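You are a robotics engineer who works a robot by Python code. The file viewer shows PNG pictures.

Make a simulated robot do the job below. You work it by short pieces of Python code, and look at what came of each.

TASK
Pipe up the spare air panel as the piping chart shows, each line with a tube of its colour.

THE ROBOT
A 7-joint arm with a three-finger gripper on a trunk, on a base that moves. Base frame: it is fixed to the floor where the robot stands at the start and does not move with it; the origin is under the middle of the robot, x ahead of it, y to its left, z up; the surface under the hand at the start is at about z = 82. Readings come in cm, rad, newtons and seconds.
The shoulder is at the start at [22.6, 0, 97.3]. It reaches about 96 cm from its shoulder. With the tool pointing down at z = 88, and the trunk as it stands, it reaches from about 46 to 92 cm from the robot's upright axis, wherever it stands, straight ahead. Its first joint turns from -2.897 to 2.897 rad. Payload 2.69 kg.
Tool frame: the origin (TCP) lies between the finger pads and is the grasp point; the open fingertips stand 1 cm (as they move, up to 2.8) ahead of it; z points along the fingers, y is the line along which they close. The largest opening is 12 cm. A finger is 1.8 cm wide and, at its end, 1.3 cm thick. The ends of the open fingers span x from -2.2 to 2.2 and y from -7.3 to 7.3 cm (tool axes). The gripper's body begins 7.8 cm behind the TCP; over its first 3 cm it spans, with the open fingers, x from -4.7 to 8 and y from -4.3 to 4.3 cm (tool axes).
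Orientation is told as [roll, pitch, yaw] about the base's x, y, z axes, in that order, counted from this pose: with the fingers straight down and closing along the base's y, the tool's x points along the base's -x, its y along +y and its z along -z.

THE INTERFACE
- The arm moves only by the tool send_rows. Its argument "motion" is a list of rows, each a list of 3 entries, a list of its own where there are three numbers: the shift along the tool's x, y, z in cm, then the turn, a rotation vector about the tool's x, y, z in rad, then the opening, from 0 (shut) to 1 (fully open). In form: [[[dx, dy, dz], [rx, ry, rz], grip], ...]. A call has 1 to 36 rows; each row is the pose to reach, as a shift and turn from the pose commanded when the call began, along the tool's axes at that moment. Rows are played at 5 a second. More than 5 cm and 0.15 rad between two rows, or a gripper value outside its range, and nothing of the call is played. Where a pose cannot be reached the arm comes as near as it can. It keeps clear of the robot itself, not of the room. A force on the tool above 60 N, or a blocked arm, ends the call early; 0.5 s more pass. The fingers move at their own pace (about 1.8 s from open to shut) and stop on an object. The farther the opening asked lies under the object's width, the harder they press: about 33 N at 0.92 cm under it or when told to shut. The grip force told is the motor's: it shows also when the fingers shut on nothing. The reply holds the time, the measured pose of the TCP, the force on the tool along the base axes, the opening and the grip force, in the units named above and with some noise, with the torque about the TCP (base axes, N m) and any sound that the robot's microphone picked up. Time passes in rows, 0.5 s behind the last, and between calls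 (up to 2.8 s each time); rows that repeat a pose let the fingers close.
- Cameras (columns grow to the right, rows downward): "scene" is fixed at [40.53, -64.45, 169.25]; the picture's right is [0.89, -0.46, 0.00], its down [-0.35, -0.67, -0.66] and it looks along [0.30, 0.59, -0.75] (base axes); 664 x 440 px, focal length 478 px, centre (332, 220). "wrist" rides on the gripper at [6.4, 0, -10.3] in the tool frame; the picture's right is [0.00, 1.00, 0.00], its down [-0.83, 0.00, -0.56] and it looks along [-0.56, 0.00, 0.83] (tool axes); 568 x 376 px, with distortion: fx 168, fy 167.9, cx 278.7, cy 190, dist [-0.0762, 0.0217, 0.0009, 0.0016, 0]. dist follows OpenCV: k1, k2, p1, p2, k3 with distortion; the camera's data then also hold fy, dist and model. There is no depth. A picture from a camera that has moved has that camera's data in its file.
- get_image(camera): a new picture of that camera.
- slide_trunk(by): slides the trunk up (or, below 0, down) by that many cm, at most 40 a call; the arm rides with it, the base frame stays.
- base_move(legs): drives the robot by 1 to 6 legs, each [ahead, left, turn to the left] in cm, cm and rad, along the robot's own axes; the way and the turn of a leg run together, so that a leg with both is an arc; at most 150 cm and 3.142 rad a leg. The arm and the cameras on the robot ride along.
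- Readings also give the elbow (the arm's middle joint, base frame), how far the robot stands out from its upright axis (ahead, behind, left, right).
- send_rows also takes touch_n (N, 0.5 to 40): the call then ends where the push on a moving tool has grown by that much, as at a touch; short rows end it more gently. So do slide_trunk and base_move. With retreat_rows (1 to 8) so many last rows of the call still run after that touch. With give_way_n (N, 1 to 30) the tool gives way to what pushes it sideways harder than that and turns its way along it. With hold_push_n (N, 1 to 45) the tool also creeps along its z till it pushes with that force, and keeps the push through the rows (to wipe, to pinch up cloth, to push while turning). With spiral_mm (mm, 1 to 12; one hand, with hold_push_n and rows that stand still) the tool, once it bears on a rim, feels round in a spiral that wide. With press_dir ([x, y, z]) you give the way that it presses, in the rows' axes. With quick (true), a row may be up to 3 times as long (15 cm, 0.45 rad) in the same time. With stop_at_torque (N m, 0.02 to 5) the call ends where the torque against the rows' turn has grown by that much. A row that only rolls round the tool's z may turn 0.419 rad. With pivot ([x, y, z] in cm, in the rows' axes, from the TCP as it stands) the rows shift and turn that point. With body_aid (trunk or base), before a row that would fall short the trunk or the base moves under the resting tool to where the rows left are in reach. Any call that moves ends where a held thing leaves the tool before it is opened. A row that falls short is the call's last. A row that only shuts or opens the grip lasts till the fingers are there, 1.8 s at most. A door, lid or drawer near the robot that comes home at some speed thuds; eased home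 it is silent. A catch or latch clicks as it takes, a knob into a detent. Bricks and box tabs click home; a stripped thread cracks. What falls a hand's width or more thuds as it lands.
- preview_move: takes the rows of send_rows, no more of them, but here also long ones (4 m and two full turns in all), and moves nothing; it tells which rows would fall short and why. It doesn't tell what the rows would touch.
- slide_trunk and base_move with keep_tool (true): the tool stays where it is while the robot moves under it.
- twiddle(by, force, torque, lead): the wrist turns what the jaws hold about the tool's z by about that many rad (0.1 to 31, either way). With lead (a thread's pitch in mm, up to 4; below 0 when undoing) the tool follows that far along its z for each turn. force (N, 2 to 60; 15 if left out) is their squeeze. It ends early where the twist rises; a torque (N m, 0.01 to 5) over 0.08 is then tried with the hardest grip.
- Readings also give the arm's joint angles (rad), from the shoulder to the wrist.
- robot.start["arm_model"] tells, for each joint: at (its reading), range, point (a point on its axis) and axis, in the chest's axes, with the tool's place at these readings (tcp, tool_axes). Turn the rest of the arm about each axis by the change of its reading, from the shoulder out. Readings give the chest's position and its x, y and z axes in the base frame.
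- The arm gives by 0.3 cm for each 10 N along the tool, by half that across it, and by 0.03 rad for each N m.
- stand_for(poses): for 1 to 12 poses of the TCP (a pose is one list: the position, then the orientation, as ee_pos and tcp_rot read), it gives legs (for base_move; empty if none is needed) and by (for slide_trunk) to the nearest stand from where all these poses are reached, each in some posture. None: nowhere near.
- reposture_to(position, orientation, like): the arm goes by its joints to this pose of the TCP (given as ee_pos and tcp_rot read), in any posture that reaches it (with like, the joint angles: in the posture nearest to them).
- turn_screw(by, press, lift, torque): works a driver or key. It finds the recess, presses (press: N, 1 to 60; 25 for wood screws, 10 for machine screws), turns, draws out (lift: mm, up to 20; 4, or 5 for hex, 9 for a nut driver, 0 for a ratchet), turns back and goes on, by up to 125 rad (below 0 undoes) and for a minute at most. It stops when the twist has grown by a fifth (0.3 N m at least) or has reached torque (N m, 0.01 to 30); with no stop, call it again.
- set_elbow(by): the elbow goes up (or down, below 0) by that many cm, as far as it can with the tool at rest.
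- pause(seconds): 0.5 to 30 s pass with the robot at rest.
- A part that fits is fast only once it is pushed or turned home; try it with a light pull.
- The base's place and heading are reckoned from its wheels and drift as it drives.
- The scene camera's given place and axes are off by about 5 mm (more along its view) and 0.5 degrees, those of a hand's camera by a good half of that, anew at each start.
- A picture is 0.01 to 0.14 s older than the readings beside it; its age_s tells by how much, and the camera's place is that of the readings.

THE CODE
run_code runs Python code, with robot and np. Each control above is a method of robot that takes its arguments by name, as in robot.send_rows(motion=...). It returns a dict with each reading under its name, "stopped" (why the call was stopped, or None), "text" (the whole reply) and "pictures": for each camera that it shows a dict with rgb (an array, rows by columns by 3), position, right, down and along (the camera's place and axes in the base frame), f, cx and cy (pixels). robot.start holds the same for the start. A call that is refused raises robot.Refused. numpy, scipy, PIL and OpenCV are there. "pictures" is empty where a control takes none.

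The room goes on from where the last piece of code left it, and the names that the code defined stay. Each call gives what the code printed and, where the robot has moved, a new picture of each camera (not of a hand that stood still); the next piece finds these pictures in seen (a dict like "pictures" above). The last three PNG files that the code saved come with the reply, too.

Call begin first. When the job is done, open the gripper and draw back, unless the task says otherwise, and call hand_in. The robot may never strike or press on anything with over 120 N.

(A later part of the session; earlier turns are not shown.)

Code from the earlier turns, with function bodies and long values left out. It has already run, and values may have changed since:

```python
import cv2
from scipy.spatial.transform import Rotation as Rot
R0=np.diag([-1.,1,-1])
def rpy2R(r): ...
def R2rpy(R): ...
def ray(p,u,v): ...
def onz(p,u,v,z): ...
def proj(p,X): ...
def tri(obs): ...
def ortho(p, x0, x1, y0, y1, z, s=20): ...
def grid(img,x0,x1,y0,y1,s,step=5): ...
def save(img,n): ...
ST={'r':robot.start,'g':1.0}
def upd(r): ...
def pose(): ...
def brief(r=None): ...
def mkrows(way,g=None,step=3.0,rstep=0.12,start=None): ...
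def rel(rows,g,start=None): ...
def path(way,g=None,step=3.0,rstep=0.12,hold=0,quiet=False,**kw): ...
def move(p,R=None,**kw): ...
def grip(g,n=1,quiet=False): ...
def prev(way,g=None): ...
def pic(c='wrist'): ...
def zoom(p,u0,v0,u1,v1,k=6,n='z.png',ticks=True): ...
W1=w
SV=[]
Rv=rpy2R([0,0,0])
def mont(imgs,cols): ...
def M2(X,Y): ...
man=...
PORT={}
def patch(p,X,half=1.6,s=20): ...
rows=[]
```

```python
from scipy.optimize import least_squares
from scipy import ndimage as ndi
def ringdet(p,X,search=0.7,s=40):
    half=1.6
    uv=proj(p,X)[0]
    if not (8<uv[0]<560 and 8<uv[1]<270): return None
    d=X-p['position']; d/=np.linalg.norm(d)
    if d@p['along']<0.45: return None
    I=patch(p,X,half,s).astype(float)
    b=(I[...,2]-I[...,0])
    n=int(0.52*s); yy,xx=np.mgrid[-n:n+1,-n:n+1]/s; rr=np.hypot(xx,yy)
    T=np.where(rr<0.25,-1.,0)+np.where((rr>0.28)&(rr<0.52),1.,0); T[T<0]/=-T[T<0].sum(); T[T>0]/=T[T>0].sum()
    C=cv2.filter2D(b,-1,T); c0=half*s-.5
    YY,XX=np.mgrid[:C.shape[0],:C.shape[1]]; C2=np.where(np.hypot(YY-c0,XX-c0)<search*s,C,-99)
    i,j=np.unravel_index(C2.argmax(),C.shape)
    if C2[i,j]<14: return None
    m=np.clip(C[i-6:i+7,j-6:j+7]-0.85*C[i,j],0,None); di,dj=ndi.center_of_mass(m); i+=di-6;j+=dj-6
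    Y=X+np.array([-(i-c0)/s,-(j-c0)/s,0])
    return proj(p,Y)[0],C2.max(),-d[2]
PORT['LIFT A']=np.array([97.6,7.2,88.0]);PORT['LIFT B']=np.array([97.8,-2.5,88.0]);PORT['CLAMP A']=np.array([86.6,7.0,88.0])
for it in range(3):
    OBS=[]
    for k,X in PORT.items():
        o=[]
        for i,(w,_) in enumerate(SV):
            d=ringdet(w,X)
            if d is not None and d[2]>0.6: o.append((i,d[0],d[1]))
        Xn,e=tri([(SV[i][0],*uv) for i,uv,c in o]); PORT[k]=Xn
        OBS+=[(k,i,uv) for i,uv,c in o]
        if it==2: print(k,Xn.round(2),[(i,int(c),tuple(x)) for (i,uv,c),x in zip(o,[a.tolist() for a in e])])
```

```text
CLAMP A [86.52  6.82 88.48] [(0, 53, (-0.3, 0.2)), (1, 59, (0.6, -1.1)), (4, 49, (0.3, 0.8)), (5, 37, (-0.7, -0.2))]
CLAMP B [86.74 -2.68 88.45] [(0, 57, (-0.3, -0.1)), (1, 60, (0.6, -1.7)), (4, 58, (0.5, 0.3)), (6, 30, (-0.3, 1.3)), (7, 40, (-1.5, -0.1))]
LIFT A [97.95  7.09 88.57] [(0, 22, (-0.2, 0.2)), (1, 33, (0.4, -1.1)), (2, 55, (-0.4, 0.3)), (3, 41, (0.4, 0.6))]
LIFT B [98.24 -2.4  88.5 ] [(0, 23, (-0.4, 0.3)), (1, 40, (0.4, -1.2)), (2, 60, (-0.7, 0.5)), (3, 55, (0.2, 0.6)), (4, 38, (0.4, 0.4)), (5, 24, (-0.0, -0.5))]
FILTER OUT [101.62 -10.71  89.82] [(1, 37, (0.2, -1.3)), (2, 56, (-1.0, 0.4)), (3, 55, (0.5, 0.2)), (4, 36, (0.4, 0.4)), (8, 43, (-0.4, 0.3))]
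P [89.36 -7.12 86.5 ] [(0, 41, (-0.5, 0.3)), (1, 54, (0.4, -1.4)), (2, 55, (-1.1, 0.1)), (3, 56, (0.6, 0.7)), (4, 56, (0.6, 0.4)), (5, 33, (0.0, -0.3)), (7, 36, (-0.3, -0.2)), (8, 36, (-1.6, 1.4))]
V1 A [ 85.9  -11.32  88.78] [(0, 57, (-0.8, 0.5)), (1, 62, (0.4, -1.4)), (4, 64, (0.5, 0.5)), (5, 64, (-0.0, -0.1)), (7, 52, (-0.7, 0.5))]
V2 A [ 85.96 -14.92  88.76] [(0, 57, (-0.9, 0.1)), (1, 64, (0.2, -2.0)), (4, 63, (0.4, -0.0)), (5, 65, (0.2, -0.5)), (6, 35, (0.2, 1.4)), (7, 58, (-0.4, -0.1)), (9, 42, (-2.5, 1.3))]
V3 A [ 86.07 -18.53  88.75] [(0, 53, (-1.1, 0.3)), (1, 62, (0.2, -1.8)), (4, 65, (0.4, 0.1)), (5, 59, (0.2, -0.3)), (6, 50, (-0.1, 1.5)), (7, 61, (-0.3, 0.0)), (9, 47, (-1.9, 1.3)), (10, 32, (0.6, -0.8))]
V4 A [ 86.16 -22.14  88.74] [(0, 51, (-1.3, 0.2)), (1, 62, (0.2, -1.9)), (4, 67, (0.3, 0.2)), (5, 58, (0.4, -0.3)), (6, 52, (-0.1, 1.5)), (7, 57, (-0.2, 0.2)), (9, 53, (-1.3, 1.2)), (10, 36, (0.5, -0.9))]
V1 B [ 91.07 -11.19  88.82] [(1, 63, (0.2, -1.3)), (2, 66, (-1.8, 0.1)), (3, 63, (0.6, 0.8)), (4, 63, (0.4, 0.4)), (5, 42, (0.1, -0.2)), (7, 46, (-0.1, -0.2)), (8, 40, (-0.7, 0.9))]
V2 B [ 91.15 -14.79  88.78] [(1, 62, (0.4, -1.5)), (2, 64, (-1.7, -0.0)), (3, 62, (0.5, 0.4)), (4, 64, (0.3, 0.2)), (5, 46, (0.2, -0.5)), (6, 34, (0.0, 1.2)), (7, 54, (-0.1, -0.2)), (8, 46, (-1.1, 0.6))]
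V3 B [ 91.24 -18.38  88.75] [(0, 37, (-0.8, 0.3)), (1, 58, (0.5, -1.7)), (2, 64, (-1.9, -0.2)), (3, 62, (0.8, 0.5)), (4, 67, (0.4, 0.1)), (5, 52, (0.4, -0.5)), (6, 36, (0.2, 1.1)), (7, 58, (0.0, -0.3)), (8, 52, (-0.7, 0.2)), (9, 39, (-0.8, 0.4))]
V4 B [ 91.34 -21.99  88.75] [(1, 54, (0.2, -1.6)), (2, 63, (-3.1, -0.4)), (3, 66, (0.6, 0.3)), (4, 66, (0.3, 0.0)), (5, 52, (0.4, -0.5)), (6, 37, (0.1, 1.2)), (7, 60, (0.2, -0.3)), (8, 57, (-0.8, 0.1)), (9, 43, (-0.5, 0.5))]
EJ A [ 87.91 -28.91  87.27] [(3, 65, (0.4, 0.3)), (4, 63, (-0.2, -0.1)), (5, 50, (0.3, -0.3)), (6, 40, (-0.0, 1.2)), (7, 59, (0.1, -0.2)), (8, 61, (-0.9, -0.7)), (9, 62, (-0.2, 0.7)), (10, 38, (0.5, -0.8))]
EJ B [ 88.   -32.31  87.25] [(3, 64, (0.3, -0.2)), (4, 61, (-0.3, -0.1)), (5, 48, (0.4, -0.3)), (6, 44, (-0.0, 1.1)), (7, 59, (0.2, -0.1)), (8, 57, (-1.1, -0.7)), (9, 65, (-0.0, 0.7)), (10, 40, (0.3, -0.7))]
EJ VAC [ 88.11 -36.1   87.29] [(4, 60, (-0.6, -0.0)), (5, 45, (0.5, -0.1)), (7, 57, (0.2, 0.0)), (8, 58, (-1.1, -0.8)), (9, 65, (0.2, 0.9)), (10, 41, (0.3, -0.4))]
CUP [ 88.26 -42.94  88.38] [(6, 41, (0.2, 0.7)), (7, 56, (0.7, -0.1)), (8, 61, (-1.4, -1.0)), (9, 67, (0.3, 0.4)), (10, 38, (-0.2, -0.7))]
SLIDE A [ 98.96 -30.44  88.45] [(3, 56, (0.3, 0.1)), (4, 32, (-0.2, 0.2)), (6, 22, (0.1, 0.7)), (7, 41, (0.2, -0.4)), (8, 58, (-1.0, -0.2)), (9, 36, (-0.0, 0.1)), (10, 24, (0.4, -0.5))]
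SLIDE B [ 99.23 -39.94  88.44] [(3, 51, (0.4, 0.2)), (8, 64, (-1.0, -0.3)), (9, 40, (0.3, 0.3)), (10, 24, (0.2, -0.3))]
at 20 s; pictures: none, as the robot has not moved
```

```python
names=list(PORT)
def camR(w):
    Rc=np.stack([w['right'],w['down'],w['along']],1); U,_,V=np.linalg.svd(Rc); return U@V
def mkcam(w,pos,Rc):
    q=dict(w); q['position']=pos; q['right'],q['down'],q['along']=Rc.T; return q
def res(x,full=False):
    X=x[:60].reshape(20,3); V=x[60:60+6*len(SV)].reshape(-1,6); e=x[-3:]
    cams=[mkcam(w,w['position']+v[:3],Rot.from_rotvec(v[3:]).as_matrix()@camR(w)@Rot.from_rotvec(e).as_matrix()) for (w,_),v in zip(SV,V)]
    r=[(proj(cams[i],X[names.index(k)])[0]-uv)/0.15 for k,i,uv in OBS]
    if full: return X,V,cams,np.array(r)*0.15
    return np.concatenate(r+[(V[:,:3]/0.1).ravel(),(V[:,3:]/0.003).ravel(),e/0.005])
x0=np.concatenate([np.array([PORT[k] for k in names]).ravel(),np.zeros(6*len(SV)+3)])
sol=least_squares(res,x0); X,V,cams,r=res(sol.x,True)
print('rms',r.std(),'extr',sol.x[-3:].round(4))
cm=[(84,1,97),(93,1,97),(100,1,99),(100,-12,99),(92,-12,97),(84,-14,96),(84,-24,96),(93,-24,97),(99,-32,97),(92,-38,96),(84,-38,96)]
ct=np.array([6.4,0.05,-10.48])
for i,((w,(p,R)),v) in enumerate(zip(SV,V)):
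    print(i,'vs cam',v[:3].round(2),v[3:].round(4),'vs ee',(cams[i]['position']-(p+R@ct)).round(2),'vs cmd',(cams[i]['position']-(cm[i]+Rv@ct)).round(2))
for k,x in zip(names,X): PORT[k]=x; print(k,x.round(2))
SVC=cams
```

```text
rms 0.04205761204914895 extr [ 0.     -0.0018  0.    ]
0 vs cam [-0.03  0.    0.04] [-0.0023 -0.0004  0.0005] vs ee [-0.12 -0.02  0.04] vs cmd [-0.04  0.04 -0.02]
1 vs cam [-0.1   0.03 -0.07] [ 0.0013  0.002  -0.0002] vs ee [-0.09  0.08 -0.  ] vs cmd [-0.04  0.04  0.07]
2 vs cam [ 0.03 -0.03  0.09] [-0.002  -0.0001  0.0001] vs ee [-0.05  0.01  0.04] vs cmd [-0.09 -0.   -0.13]
3 vs cam [ 0.03  0.02 -0.  ] [ 0.0009 -0.0009 -0.0009] vs ee [-0.06  0.01  0.03] vs cmd [ 0.03 -0.16  0.22]
4 vs cam [-0.02  0.02  0.03] [ 0.0012 -0.0019 -0.0003] vs ee [ 0.16 -0.11 -0.08] vs cmd [-0.05  0.26 -0.05]
5 vs cam [ 0.01 -0.02 -0.1 ] [0.0012 0.0006 0.0014] vs ee [-0.04  0.02 -0.  ] vs cmd [ 0.18 -0.13 -0.19]
6 vs cam [0.14 0.01 0.07] [ 0.0011 -0.0001 -0.0006] vs ee [ 0.04 -0.01  0.05] vs cmd [-0.26  0.15  0.07]
7 vs cam [-0.    0.02 -0.08] [-0.0006  0.0001  0.0013] vs ee [0.12 0.07 0.04] vs cmd [ 0.23 -0.14  0.16]
8 vs cam [-0.02 -0.11  0.02] [ 0.0005  0.0002 -0.0031] vs ee [ 0.02  0.06 -0.1 ] vs cmd [ 0.3  -0.    0.09]
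9 vs cam [ 0.05  0.05 -0.05] [-0.0011 -0.0011 -0.0004] vs ee [ 0.07 -0.02  0.04] vs cmd [-0.06  0.19 -0.13]
10 vs cam [-0.09  0.03  0.06] [-0.0007  0.0016  0.0018] vs ee [ 0.24  0.01 -0.03] vs cmd [ 0.12 -0.08 -0.03]
CLAMP A [86.49  6.78 88.49]
CLAMP B [86.74 -2.72 88.47]
LIFT A [97.98  7.07 88.49]
LIFT B [98.24 -2.44 88.48]
FILTER OUT [101.67 -10.77  89.77]
P [89.35 -7.16 86.46]
V1 A [ 85.87 -11.35  88.77]
V2 A [ 85.96 -14.96  88.76]
V3 A [ 86.05 -18.56  88.76]
V4 A [ 86.15 -22.16  88.76]
V1 B [ 91.07 -11.23  88.76]
V2 B [ 91.16 -14.83  88.77]
V3 B [ 91.25 -18.44  88.76]
V4 B [ 91.34 -22.04  88.75]
EJ A [ 87.92 -28.93  87.26]
EJ B [ 88.01 -32.34  87.23]
EJ VAC [ 88.1  -36.14  87.24]
CUP [ 88.26 -42.93  88.45]
SLIDE A [ 98.96 -30.47  88.45]
SLIDE B [ 99.2  -39.99  88.45]
at 20 s; pictures: none, as the robot has not moved
```

```python
path([((74,-20,98),Rv),((68,4.5,90),Rv)],g=0.11)
w=pic(); zoom(w,220,90,340,290,5,'z.png')
move((73.5,5.5,86.5),Rv)
w2=pic()
r=move((73.5,5.5,83.5),Rv,step=0.2,touch_n=2.0)
w3=pic()
zoom(w3,180,60,380,260,5,'z2.png')
s=pic('scene'); u,v=proj(s,pose()[0])[0]; zoom(s,u-50,v-90,u+50,v+30,8,'z3.png')
```

```text
t 24.1 pos [67.81, 4.61, 90.14] rot [-0.005, 0.001, 0.001] F [-0.3, 0.5, -0.6] T [0.03, 0.01, 0.01] open 1.35 gf 0.0 q [-1.655, 1.798, 1.199, 2.196, 1.162, 1.724, 2.522] elb [37.11, 22.51, 106.7] stop None
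   > joints allow a turn about the tool's z of: [0.524, -0.873]
t 25.1 pos [73.74, 5.35, 86.64] rot [0.003, 0.002, 0.0] F [0.5, -0.3, 0.0] T [-0.01, -0.01, -0.02] open 1.35 gf 0.0 q [-1.513, 1.77, 1.339, 2.066, 1.286, 1.679, 2.546] elb [42.28, 22.41, 105.32] stop None
   > joints allow a turn about the tool's z of: [0.524, -1.396]
t 27.7 pos [73.55, 5.51, 84.73] rot [0.004, -0.002, 0.002] F [0.3, -0.5, -0.2] T [-0.03, -0.02, 0.01] open 1.32 gf 0.1 q [-1.522, 1.747, 1.37, 2.087, 1.321, 1.656, 2.543] elb [41.8, 22.84, 104.45] stop stopped in row 11: the force on the tool changed by as much as was asked; the commanded pose now lies on the row's line, as far along as the tool got
   > joints allow a turn about the tool's z of: [0.524, -1.92]
   > stopped in row 11: the force on the tool changed by as much as was asked; the commanded pose now lies on the row's line, as far along as the tool got
at 28 s; pictures: scene, wrist, z.png, z2.png, z3.png
```

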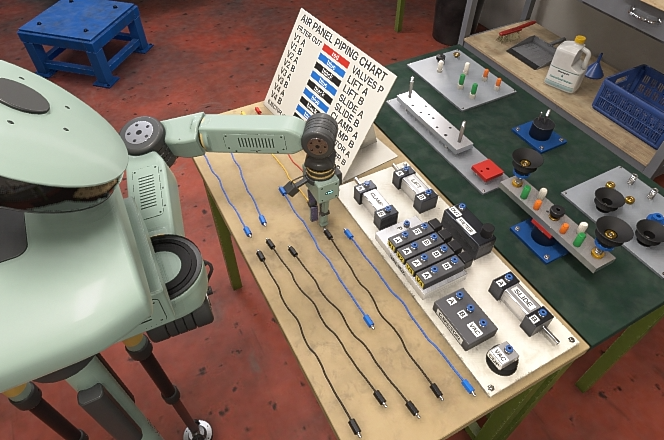

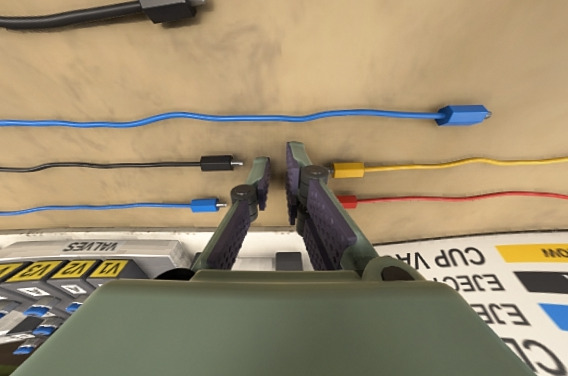

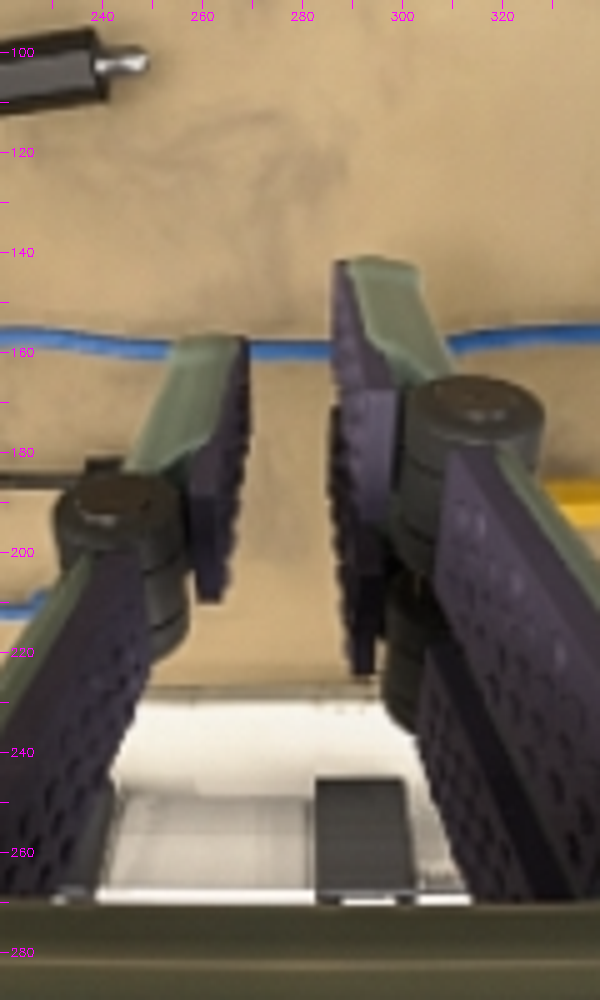

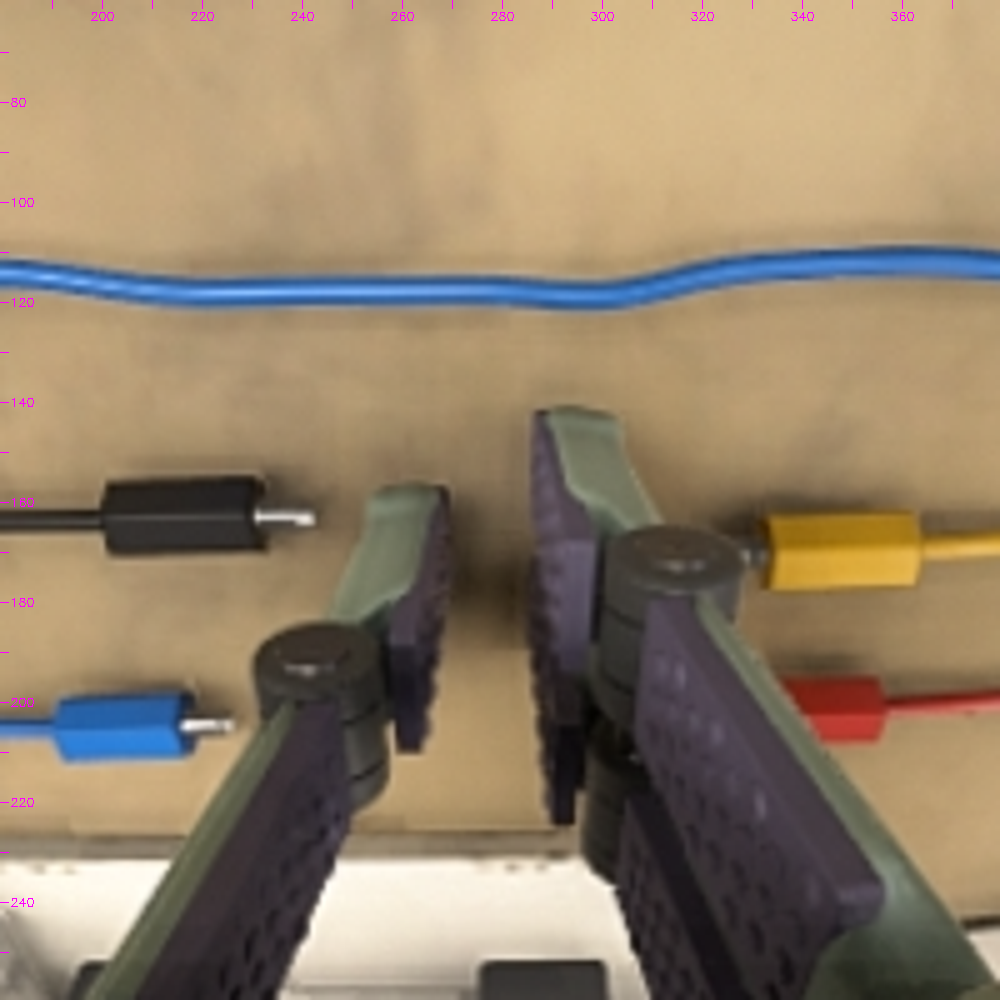

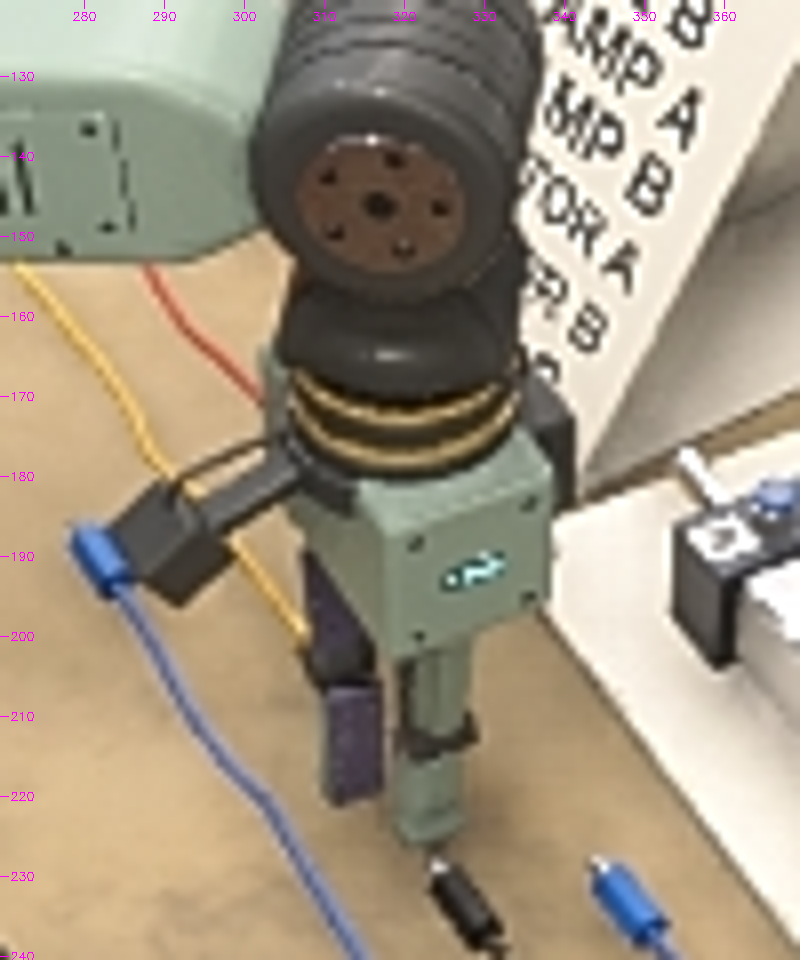

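```python
move((73.5,5.5,90),Rv,quiet=True)
# tool-frame camera
Rs=[R.T@camR(c) for c,(w,(p,R)) in zip(SVC,SV)]
Rtc=Rot.from_matrix(Rs).mean().as_matrix()
ptc=np.mean([R.T@(c['position']-p) for c,(w,(p,R)) in zip(SVC,SV)],0)
print(Rtc.round(4),ptc)
def tcam(w): return mkcam(w,ptc,Rtc)
def ony(c,u,v,y):
    o,d=ray(c,u,v); return o+d*(y-o[1])/d[1]
tc=tcam(w3)
for nm,u,v in [('dbl tip +x',286.3,141.5),('sgl tip +x',269,157),('dbl2 tip +x',285,171)]:
    print(nm,onz(tc,u,v,2.75).round(2))
for u,v,x in [(293,167.5,2.2),(262,188.5,0.9),(264,209.5,-0.9),(290,224,-2.2)]:
    o,d=ray(tc,u,v); print((o+d*(x-o[0])/d[0]).round(2))
for nm,u,v,z in [('blk rear',200.5,163,82.6),('blk front',231.5,162.5,82.6),('tip',242.5,163,82.6),('side',216,155.3,82.6),('side',216,169.7,83.1),('yel front',332.5,170,82.6),('yel rear',364,169.5,82.6),('stem',237,160.8,82.6),('stem',237,165,82.6),('tube',270,115.5,82.2),('tube',270,121,82.2)]:
    print(nm,onz(w3,u,v,z).round(2))
print(tri([(w3,242.5,163),(W1,277,149.5)]))
```

```text
[[ 3.700e-03 -8.311e-01 -5.560e-01]
 [ 1.000e+00  4.100e-03  5.000e-04]
 [ 1.900e-03 -5.560e-01  8.312e-01]] [  6.37376201   0.05985457 -10.48206743]
dbl tip +x [2.19 0.66 2.75]
sgl tip +x [ 0.86 -0.76  2.75]
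dbl2 tip +x [-0.46  0.62  2.75]
[ 2.2   0.86 -1.97]
[ 0.9  -0.93 -2.15]
[-0.9  -0.91 -1.95]
[-2.2   0.87 -1.98]
blk rear [72.92 -0.85 82.6 ]
blk front [72.9   1.76 82.6 ]
tip [72.95  2.66 82.6 ]
side [72.26  0.59 82.6 ]
side [73.29  0.55 83.1 ]
yel front [73.58 10.18 82.6 ]
yel rear [73.5 12.9 82.6]
stem [72.75  2.24 82.6 ]
stem [73.12  2.19 82.6 ]
tube [69.35  4.99 82.2 ]
tube [69.74  4.98 82.2 ]
(array([72.69223105,  2.72420294, 82.97719503]), [array([-0.5, -0.9]), array([0.3, 0.6])])
at 29 s; pictures: scene, wrist
```

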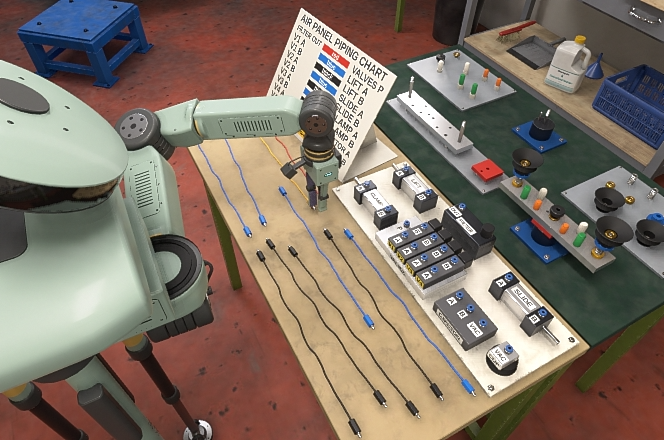

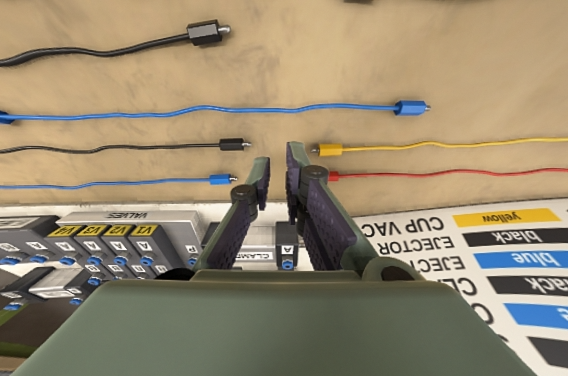

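```python
zoom(SVC[1],190,10,400,210,6,'z.png')
zoom(SVC[0],170,90,390,250,6,'z2.png')
zoom(SVC[4],250,20,510,200,5,'z3.png')
```

```text
at 29 s; pictures: z.png, z2.png, z3.png
```

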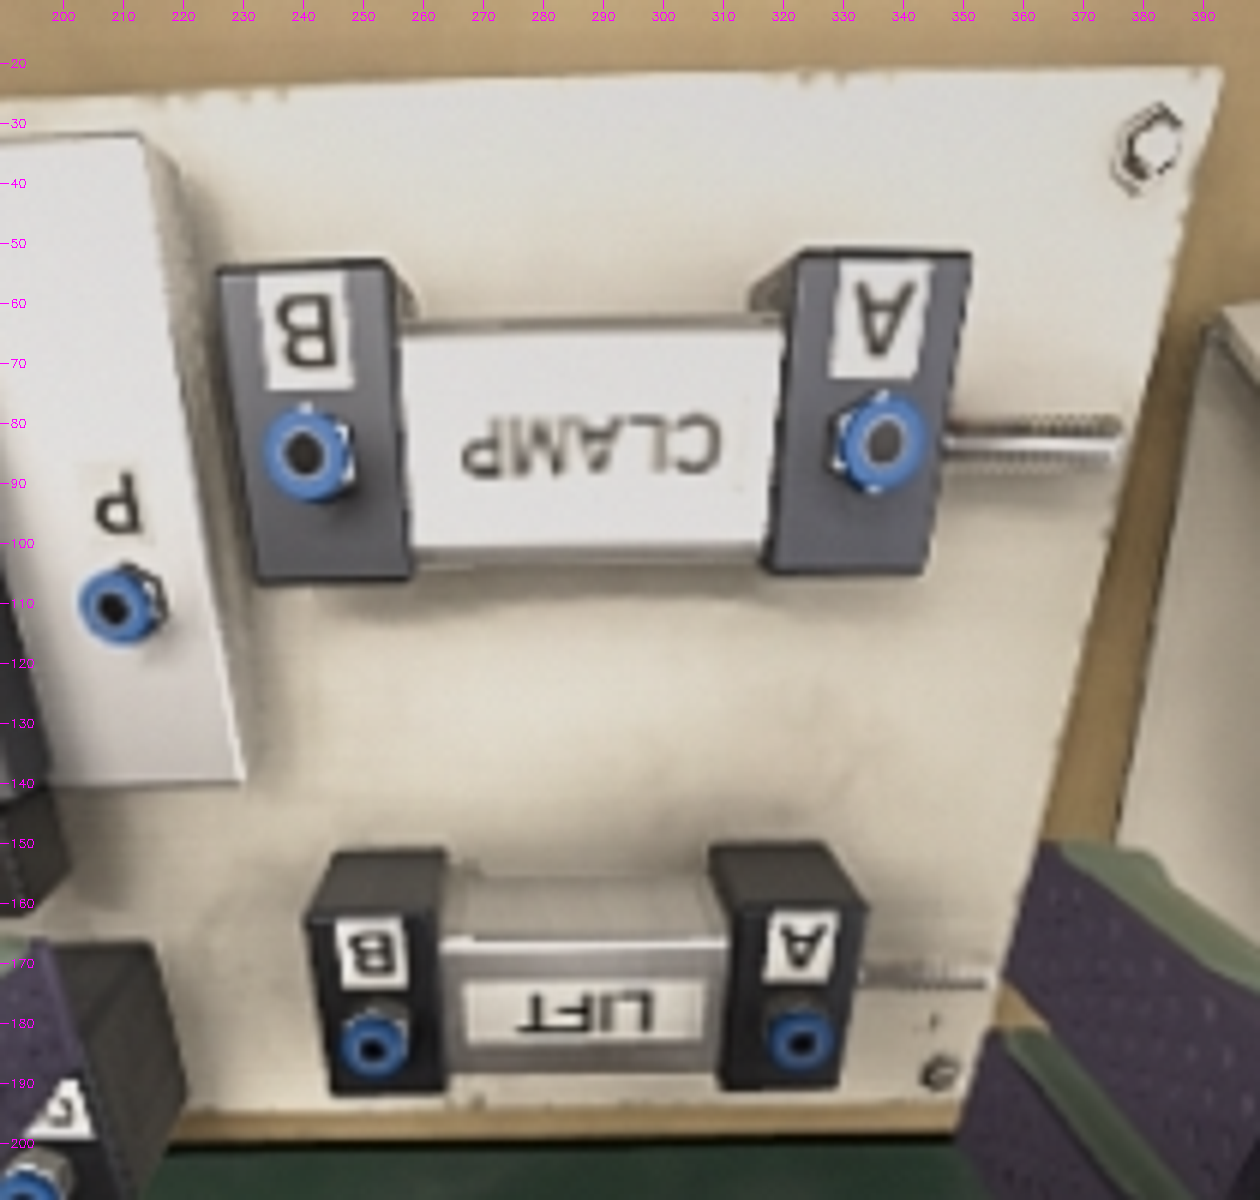

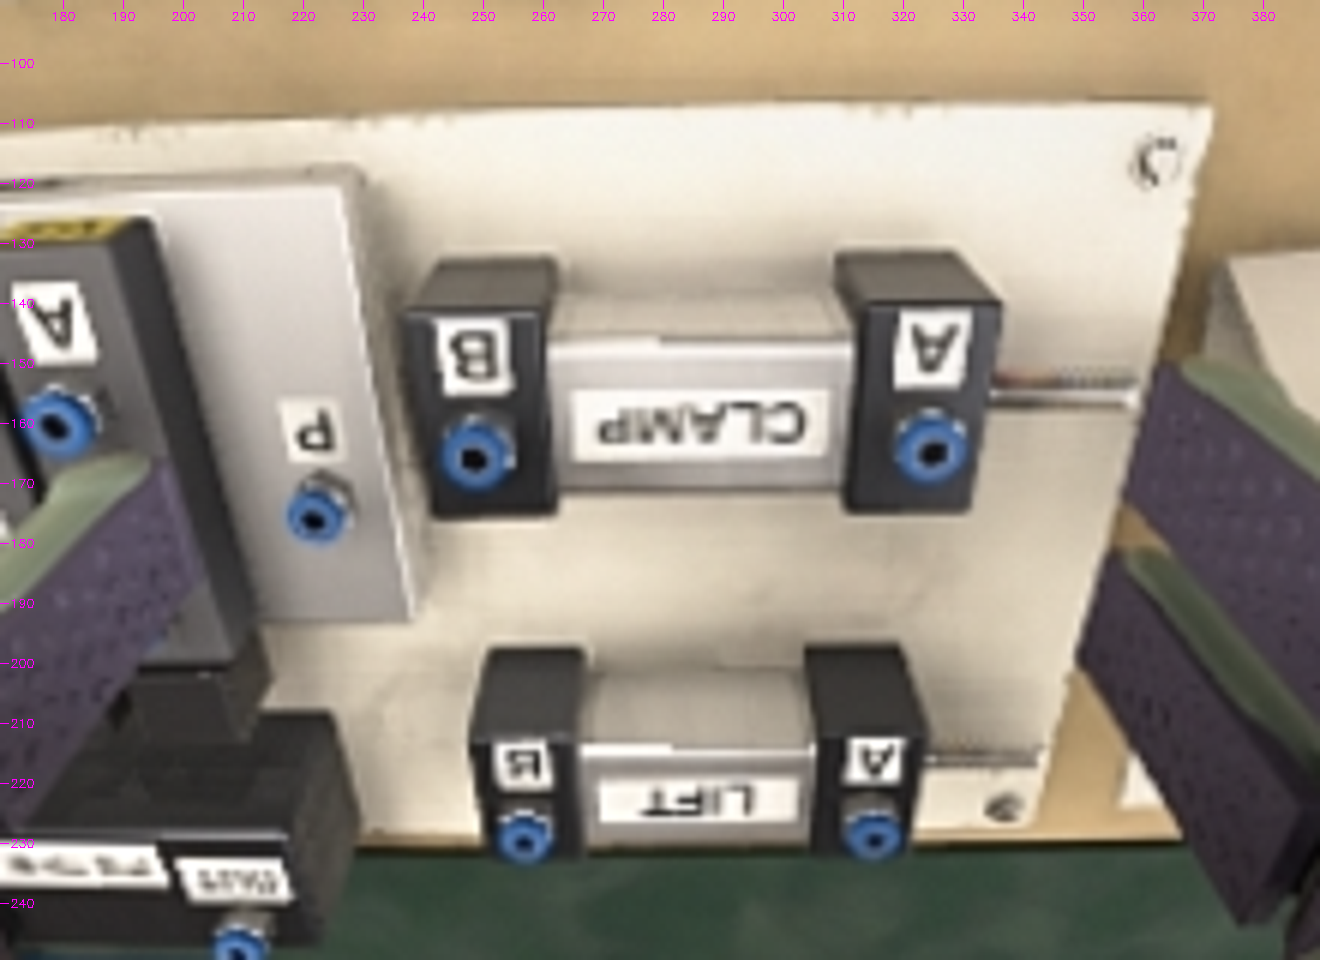

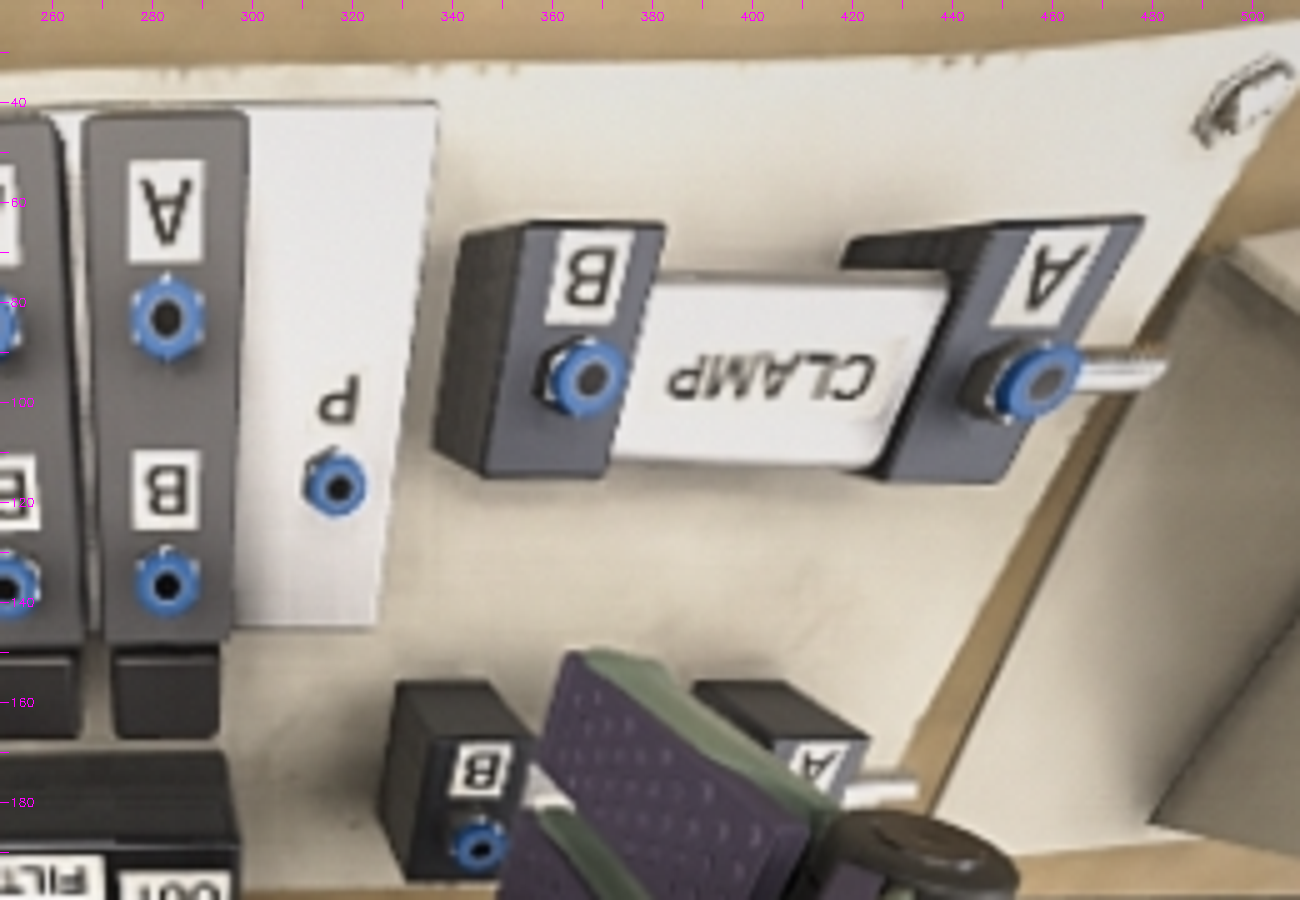

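```python
a,b,c=SVC[1],SVC[0],SVC[4]
for nm,o in {
'capB front -y':[(a,225.5,54.3),(b,236.7,141.5),(c,355,64)],
'capB front +y':[(a,254,52.7),(b,260.5,141),(c,382.5,64)],
'capB back -y':[(a,232.3,106),(b,241.7,175.7),(c,346.5,115)],
'capB back +y':[(a,258,105.7),(b,262.3,175.3),(c,370.5,115)],
'capA back +y':[(a,343.5,105),(b,331,174.5),(c,449,116)],
'capA back -y':[(a,317.5,105),(b,311,175),(c,427,116)],
'barrel back -y':[(a,258,103.5),(b,262.3,171.5)],
'barrel back +y':[(a,316.5,103),(b,310,171)],
'manifold back +y':[(a,230,139.3),(b,238.3,193),(c,324.7,125)],
'manifold front +y':[(a,212.5,31.7),(b,226,120.3),(c,337.3,40)],
'plate FL':[(a,393.3,20.7),(b,371.5,107)],
'V1 back +y':[(b,207.5,200),(c,295,148)],
'rod end':[(a,375.7,83.3),(b,358.3,155.5),(c,482,93.5)],
}.items():
    X,e=tri(o); print(nm,X.round(2),np.abs(e).max())
```

```text
capB front -y [84.04 -4.18 87.15] 0.1
capB front +y [83.96 -1.32 87.07] 0.7
capB back -y [88.82 -4.05 87.27] 0.7
capB back +y [88.79 -1.21 87.15] 0.2
capA back +y [88.58  8.29 87.1 ] 0.3
capA back -y [88.62  5.42 87.31] 0.6
barrel back -y [88.62 -1.28 86.34] 0.1
barrel back +y [88.52  5.45 86.25] 0.2
manifold back +y [91.86 -5.4  86.1 ] 12.4
manifold front +y [81.89 -5.76 85.15] 0.2
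plate FL [80.36 13.54 82.93] 0.3
V1 back +y [92.8  -9.69 87.62] 0.1
rod end [86.33 12.12 85.6 ] 0.2
at 29 s; pictures: none, as the robot has not moved
```

```python
AM=robot.start['arm_model']; QR=np.array(AM['range'])
def fk(q,chest=None,pts=False):
    r=ST['r']; cp=np.array(r['chest position']) if chest is None else np.array(chest); CA=np.array(r['chest axes']).T
    R=np.eye(3);t=np.zeros(3);Pn=[];An=[]
    for i in range(7):
        p=np.array(AM['point'][i]);a=np.array(AM['axis'][i]);a=a/np.linalg.norm(a)
        Pn.append(cp+CA@(R@p+t));An.append(CA@R@a)
        Ri=Rot.from_rotvec(a*(q[i]-AM['at'][i])).as_matrix()
        t=R@(p-Ri@p)+t; R=R@Ri
    T=cp+CA@(R@np.array(AM['tcp'])+t); RT=CA@R@np.array(AM['tool_axes']).T
    return (T,RT,np.array(Pn),np.array(An)) if pts else (T,RT)
def ik(p,R,q0,chest=None,it=60,zel=None):
    q=np.array(q0,float)
    for _ in range(it):
        T,RT,Pn,An=fk(q,chest,True)
        e=np.concatenate([(p-T)/30,Rot.from_matrix(R@RT.T).as_rotvec()])
        J=np.vstack([np.cross(An,T-Pn).T/30,An.T])
        if zel is not None:
            je=np.zeros(7); je[:3]=np.cross(An[:3],Pn[3]-Pn[:3])[:,2]/30
            J=np.vstack([J,je]); e=np.append(e,(zel-Pn[3][2])/30)
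        dq=J.T@np.linalg.solve(J@J.T+1e-4*np.eye(len(e)),e)
        q+=dq*min(1,0.3/max(1e-9,np.abs(dq).max()))
        if np.linalg.norm(e)<1e-4: break
    return q,np.linalg.norm(e)
q=np.array(ST['r']['joint angles']); print(fk(q)[0],pose()[0],q)
def Rtool(yaw,pitch):
    # yaw: azimuth of the tool's -x (when vertical) / of the fingers (when pitched); pitch>0 swings the fingers toward that azimuth
    return Rot.from_euler('z',yaw,degrees=True).as_matrix()@Rot.from_euler('y',-pitch,degrees=True).as_matrix()@R0
print(Rtool(0,78).round(2))
qf=q.copy(); qf[4]-=np.pi; qf[5]*=-1; qf[6]-=np.pi
for nm,q0 in (('now',q),('flip',qf)):
    print(nm)
    for seq in ([((77,11,85),-90,12),((80,5,95),-45,45),((86,2,90),0,78),((88,2,93),0,40),((88,2,93),0,0),((101,-11,94),0,0),((99,-40,93),0,0)],[((70,-35,85),-90,12),((75,-30,95),-45,45),((86,-40,90),0,78)],[((77,28,85),90,12),((80,5,95),45,45),((86,2,90),0,78)]):
        qq=q0.copy()
        for p,y,pt in seq:
            qq,e=ik(np.array(p,float),Rtool(y,pt),qq,zel=107); print(p,y,pt,qq.round(2),round(e,3),fk(qq,pts=True)[2][3].round(0),'LIM' if ((qq<QR[:,0])|(qq>QR[:,1])).any() else '')
```

```text
[73.24287648  5.59690327 89.93347404] [73.29  5.63 90.11] [-1.522  1.806  1.269  2.037  1.225  1.726  2.559]
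[[-0.21  0.    0.98]
 [ 0.    1.    0.  ]
 [-0.98  0.   -0.21]]
now
(77, 11, 85) -90 12 [-1.54  1.84  1.51  1.8   1.1   1.52  4.45] 0.0 [ 41.  22. 107.] LIM
(80, 5, 95) -45 45 [-1.78  1.82  1.35  1.98  0.81  1.01  3.79] 0.0 [ 33.  22. 107.] LIM
(86, 2, 90) 0 78 [-1.7   1.86  1.76  2.48  3.18  0.73  1.28] 0.0 [ 36.  22. 107.] LIM
(88, 2, 93) 0 40 [-1.49  1.82  1.32  2.12  1.69  1.12  2.37] 0.0 [ 43.  22. 107.] 
(88, 2, 93) 0 0 [-1.08  1.82  1.33  1.54  1.32  1.82  2.62] 0.0 [ 56.  16. 107.] 
(101, -11, 94) 0 0 [-0.51  1.83  1.4   0.94  1.46  1.86  2.67] 0.0 [ 69.   1. 107.] 
(99, -40, 93) 0 0 [0.1  1.83 1.49 0.6  1.48 1.83 2.41] 0.0 [ 71. -19. 107.] 
(70, -35, 85) -90 12 [-0.65  1.82  1.39  2.19  1.26  1.36  3.15] 0.0 [ 66.   6. 107.] LIM
(75, -30, 95) -45 45 [-1.09  1.8   1.13  2.46  1.61  1.05  2.36] 0.0 [ 56.  17. 107.] 
(86, -40, 90) 0 78 [-0.26  1.86  1.8   2.22  2.71  1.81  1.14] 0.0 [ 71.  -7. 107.] 
(77, 28, 85) 90 12 [-1.56  1.84  1.55  1.62  1.51  1.59  1.5 ] 0.0 [ 41.  22. 107.] 
(80, 5, 95) 45 45 [-1.4   1.81  1.21  2.32  1.94  1.78  1.49] 0.0 [ 46.  21. 107.] 
(86, 2, 90) 0 78 [-1.7   1.86  1.76  2.48  3.18  0.73  1.28] 0.0 [ 36.  22. 107.] LIM
flip
(77, 11, 85) -90 12 [-1.54  1.84  1.51  1.8  -2.05 -1.52  1.31] 0.0 [ 41.  22. 107.] 
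(80, 5, 95) -45 45 [-1.78  1.82  1.35  1.98 -2.33 -1.01  0.65] 0.0 [ 33.  22. 107.] 
(86, 2, 90) 0 78 [-1.7   1.86  1.76  2.48  0.04 -0.73 -1.86] 0.0 [ 36.  22. 107.] 
(88, 2, 93) 0 40 [-1.49  1.82  1.32  2.12 -1.45 -1.12 -0.77] 0.0 [ 43.  22. 107.] 
(88, 2, 93) 0 0 [-1.08  1.82  1.33  1.54 -1.82 -1.82 -0.53] 0.0 [ 56.  16. 107.] 
(101, -11, 94) 0 0 [-0.51  1.83  1.4   0.94 -1.68 -1.86 -0.47] 0.0 [ 69.   1. 107.] 
(99, -40, 93) 0 0 [ 0.1   1.83  1.49  0.6  -1.66 -1.83 -0.73] 0.0 [ 71. -19. 107.] 
(70, -35, 85) -90 12 [-0.65  1.82  1.39  2.19 -1.88 -1.36  0.01] 0.0 [ 66.   6. 107.] 
(75, -30, 95) -45 45 [-1.09  1.8   1.13  2.46 -1.53 -1.05 -0.78] 0.0 [ 56.  17. 107.] 
(86, -40, 90) 0 78 [-0.26  1.86  1.8   2.22 -0.43 -1.81 -2.  ] 0.0 [ 71.  -7. 107.] 
(77, 28, 85) 90 12 [-1.56  1.84  1.55  1.62 -1.63 -1.59 -1.64] 0.0 [ 41.  22. 107.] 
(80, 5, 95) 45 45 [-1.4   1.81  1.21  2.32 -1.2  -1.78 -1.65] 0.0 [ 46.  21. 107.] 
(86, 2, 90) 0 78 [-1.7   1.86  1.76  2.48  0.04 -0.73 -1.86] 0.0 [ 36.  22. 107.]
at 29 s; pictures: none, as the robot has not moved
```

```python
move((72,-12,104),Rv)
q=np.array(ST['r']['joint angles']); qf=q.copy(); qf[4]-=np.pi; qf[5]*=-1; qf[6]-=np.pi
try:
    r=upd(robot.reposture_to(position=[72,-12,104],orientation=[0,0,0],like=qf.tolist())); brief()
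except robot.Refused as e: print('refused',e)
```

```text
t 30.5 pos [72.16, -12.0, 103.92] rot [0.0, 0.002, 0.0] F [-0.8, -0.7, -0.9] T [0.02, 0.0, -0.02] open 1.38 gf 0.0 q [-1.189, 2.07, 1.026, 1.939, 0.887, 1.826, 2.154] elb [50.97, 14.85, 116.37] stop None
   > joints allow a turn about the tool's z of: [0.873, -0.175]
refused it found no way there; nothing moved
at 31 s; pictures: scene, wrist
```

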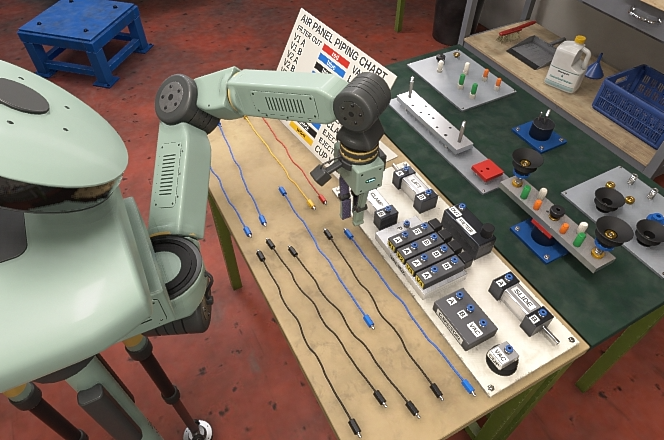

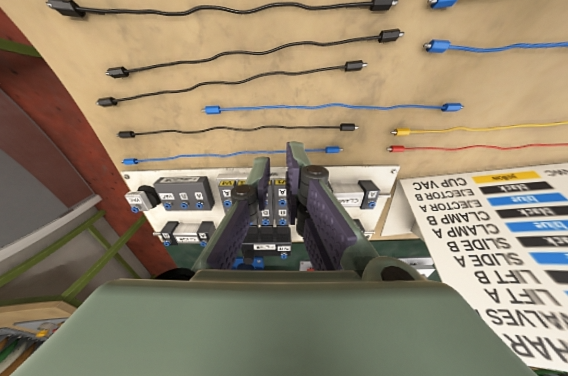

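```python
q=np.array(ST['r']['joint angles'])
def byjoints(q1,n=8,**kw):
    q0=np.array(ST['r']['joint angles'])
    way=[fk(q0+(q1-q0)*i/n) for i in range(1,n+1)]
    return path(way,**kw)
qa=q.copy(); qa[5]=0.45
print(fk(qa)[0])
byjoints(qa,5)
q=np.array(ST['r']['joint angles']); qf=q.copy(); qf[4]-=np.pi; qf[5]*=-1; qf[6]-=np.pi
p,R=pose()
try:
    r=upd(robot.reposture_to(position=p.tolist(),orientation=R2rpy(R).tolist(),like=qf.tolist())); brief()
except robot.Refused as e: print('refused',e)
```

```text
[ 84.90169017 -31.36964074 122.89232586]
t 34.0 pos [84.83, -31.58, 123.03] rot [-1.341, -0.566, 0.455] F [0.4, 0.2, 0.9] T [0.02, 0.02, 0.02] open 1.38 gf 0.1 q [-0.916, 1.728, 0.815, 1.941, 1.415, 0.843, 1.862] elb [60.33, 13.96, 105.43] stop None
   > joints allow a turn about the tool's z of: [1.047, -3.316]
t 38.9 pos [84.83, -31.52, 123.11] rot [-1.338, -0.567, 0.457] F [-0.9, -0.3, 0.6] T [0.01, 0.01, -0.01] open 1.38 gf 0.1 q [-1.072, 1.916, 0.941, 1.941, -1.957, -0.613, -1.189] elb [55.17, 15.6, 111.56] stop None
at 39 s; pictures: scene, wrist
```

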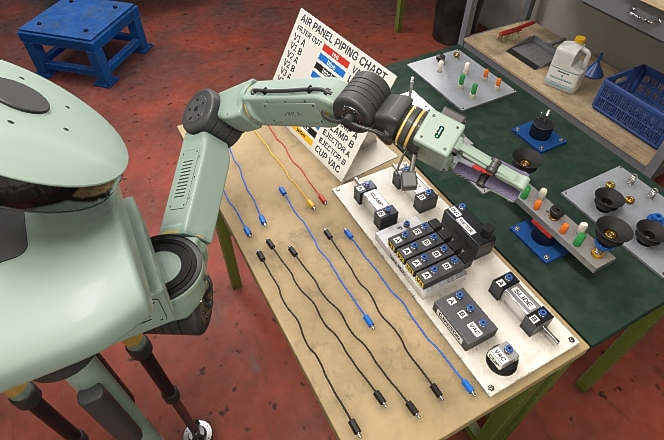

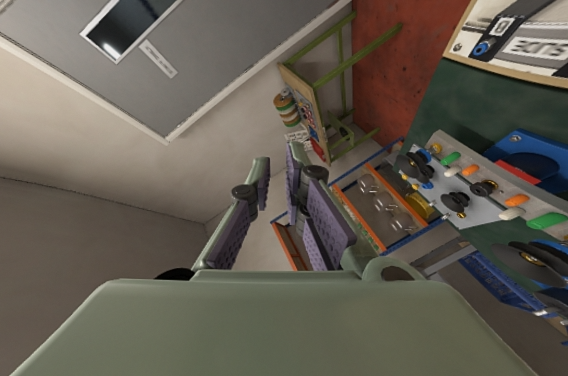

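```python
move((72,-8,104),Rv)
move((70,28,100),Rtool(5,15),g=1.0)
w=pic(); WC=w
zoom(np.ascontiguousarray(w['rgb'][::-1,::-1]),130,80,450,290,4,'z.png',ticks=False)
```

```text
t 41.8 pos [72.16, -8.22, 103.96] rot [-0.007, -0.001, -0.001] F [-0.3, 0.3, -0.3] T [0.02, 0.0, 0.0] open 1.38 gf 0.2 q [-1.262, 2.012, 1.002, 1.934, -2.22, -1.874, -0.911] elb [49.09, 17.06, 114.34] stop None
   > joints allow a turn about the tool's z of: [4.014, 0.0]
t 44.9 pos [70.04, 28.05, 99.82] rot [0.005, -0.258, 0.086] F [0.2, -0.1, 0.5] T [0.01, 0.02, -0.02] open 11.99 gf 0.1 q [-1.803, 1.799, 1.115, 1.627, -1.84, -1.74, -0.023] elb [31.8, 22.07, 106.77] stop None
   > joints allow a turn about the tool's z of: [2.967, -1.571]
at 45 s; pictures: scene, wrist, z.png
```

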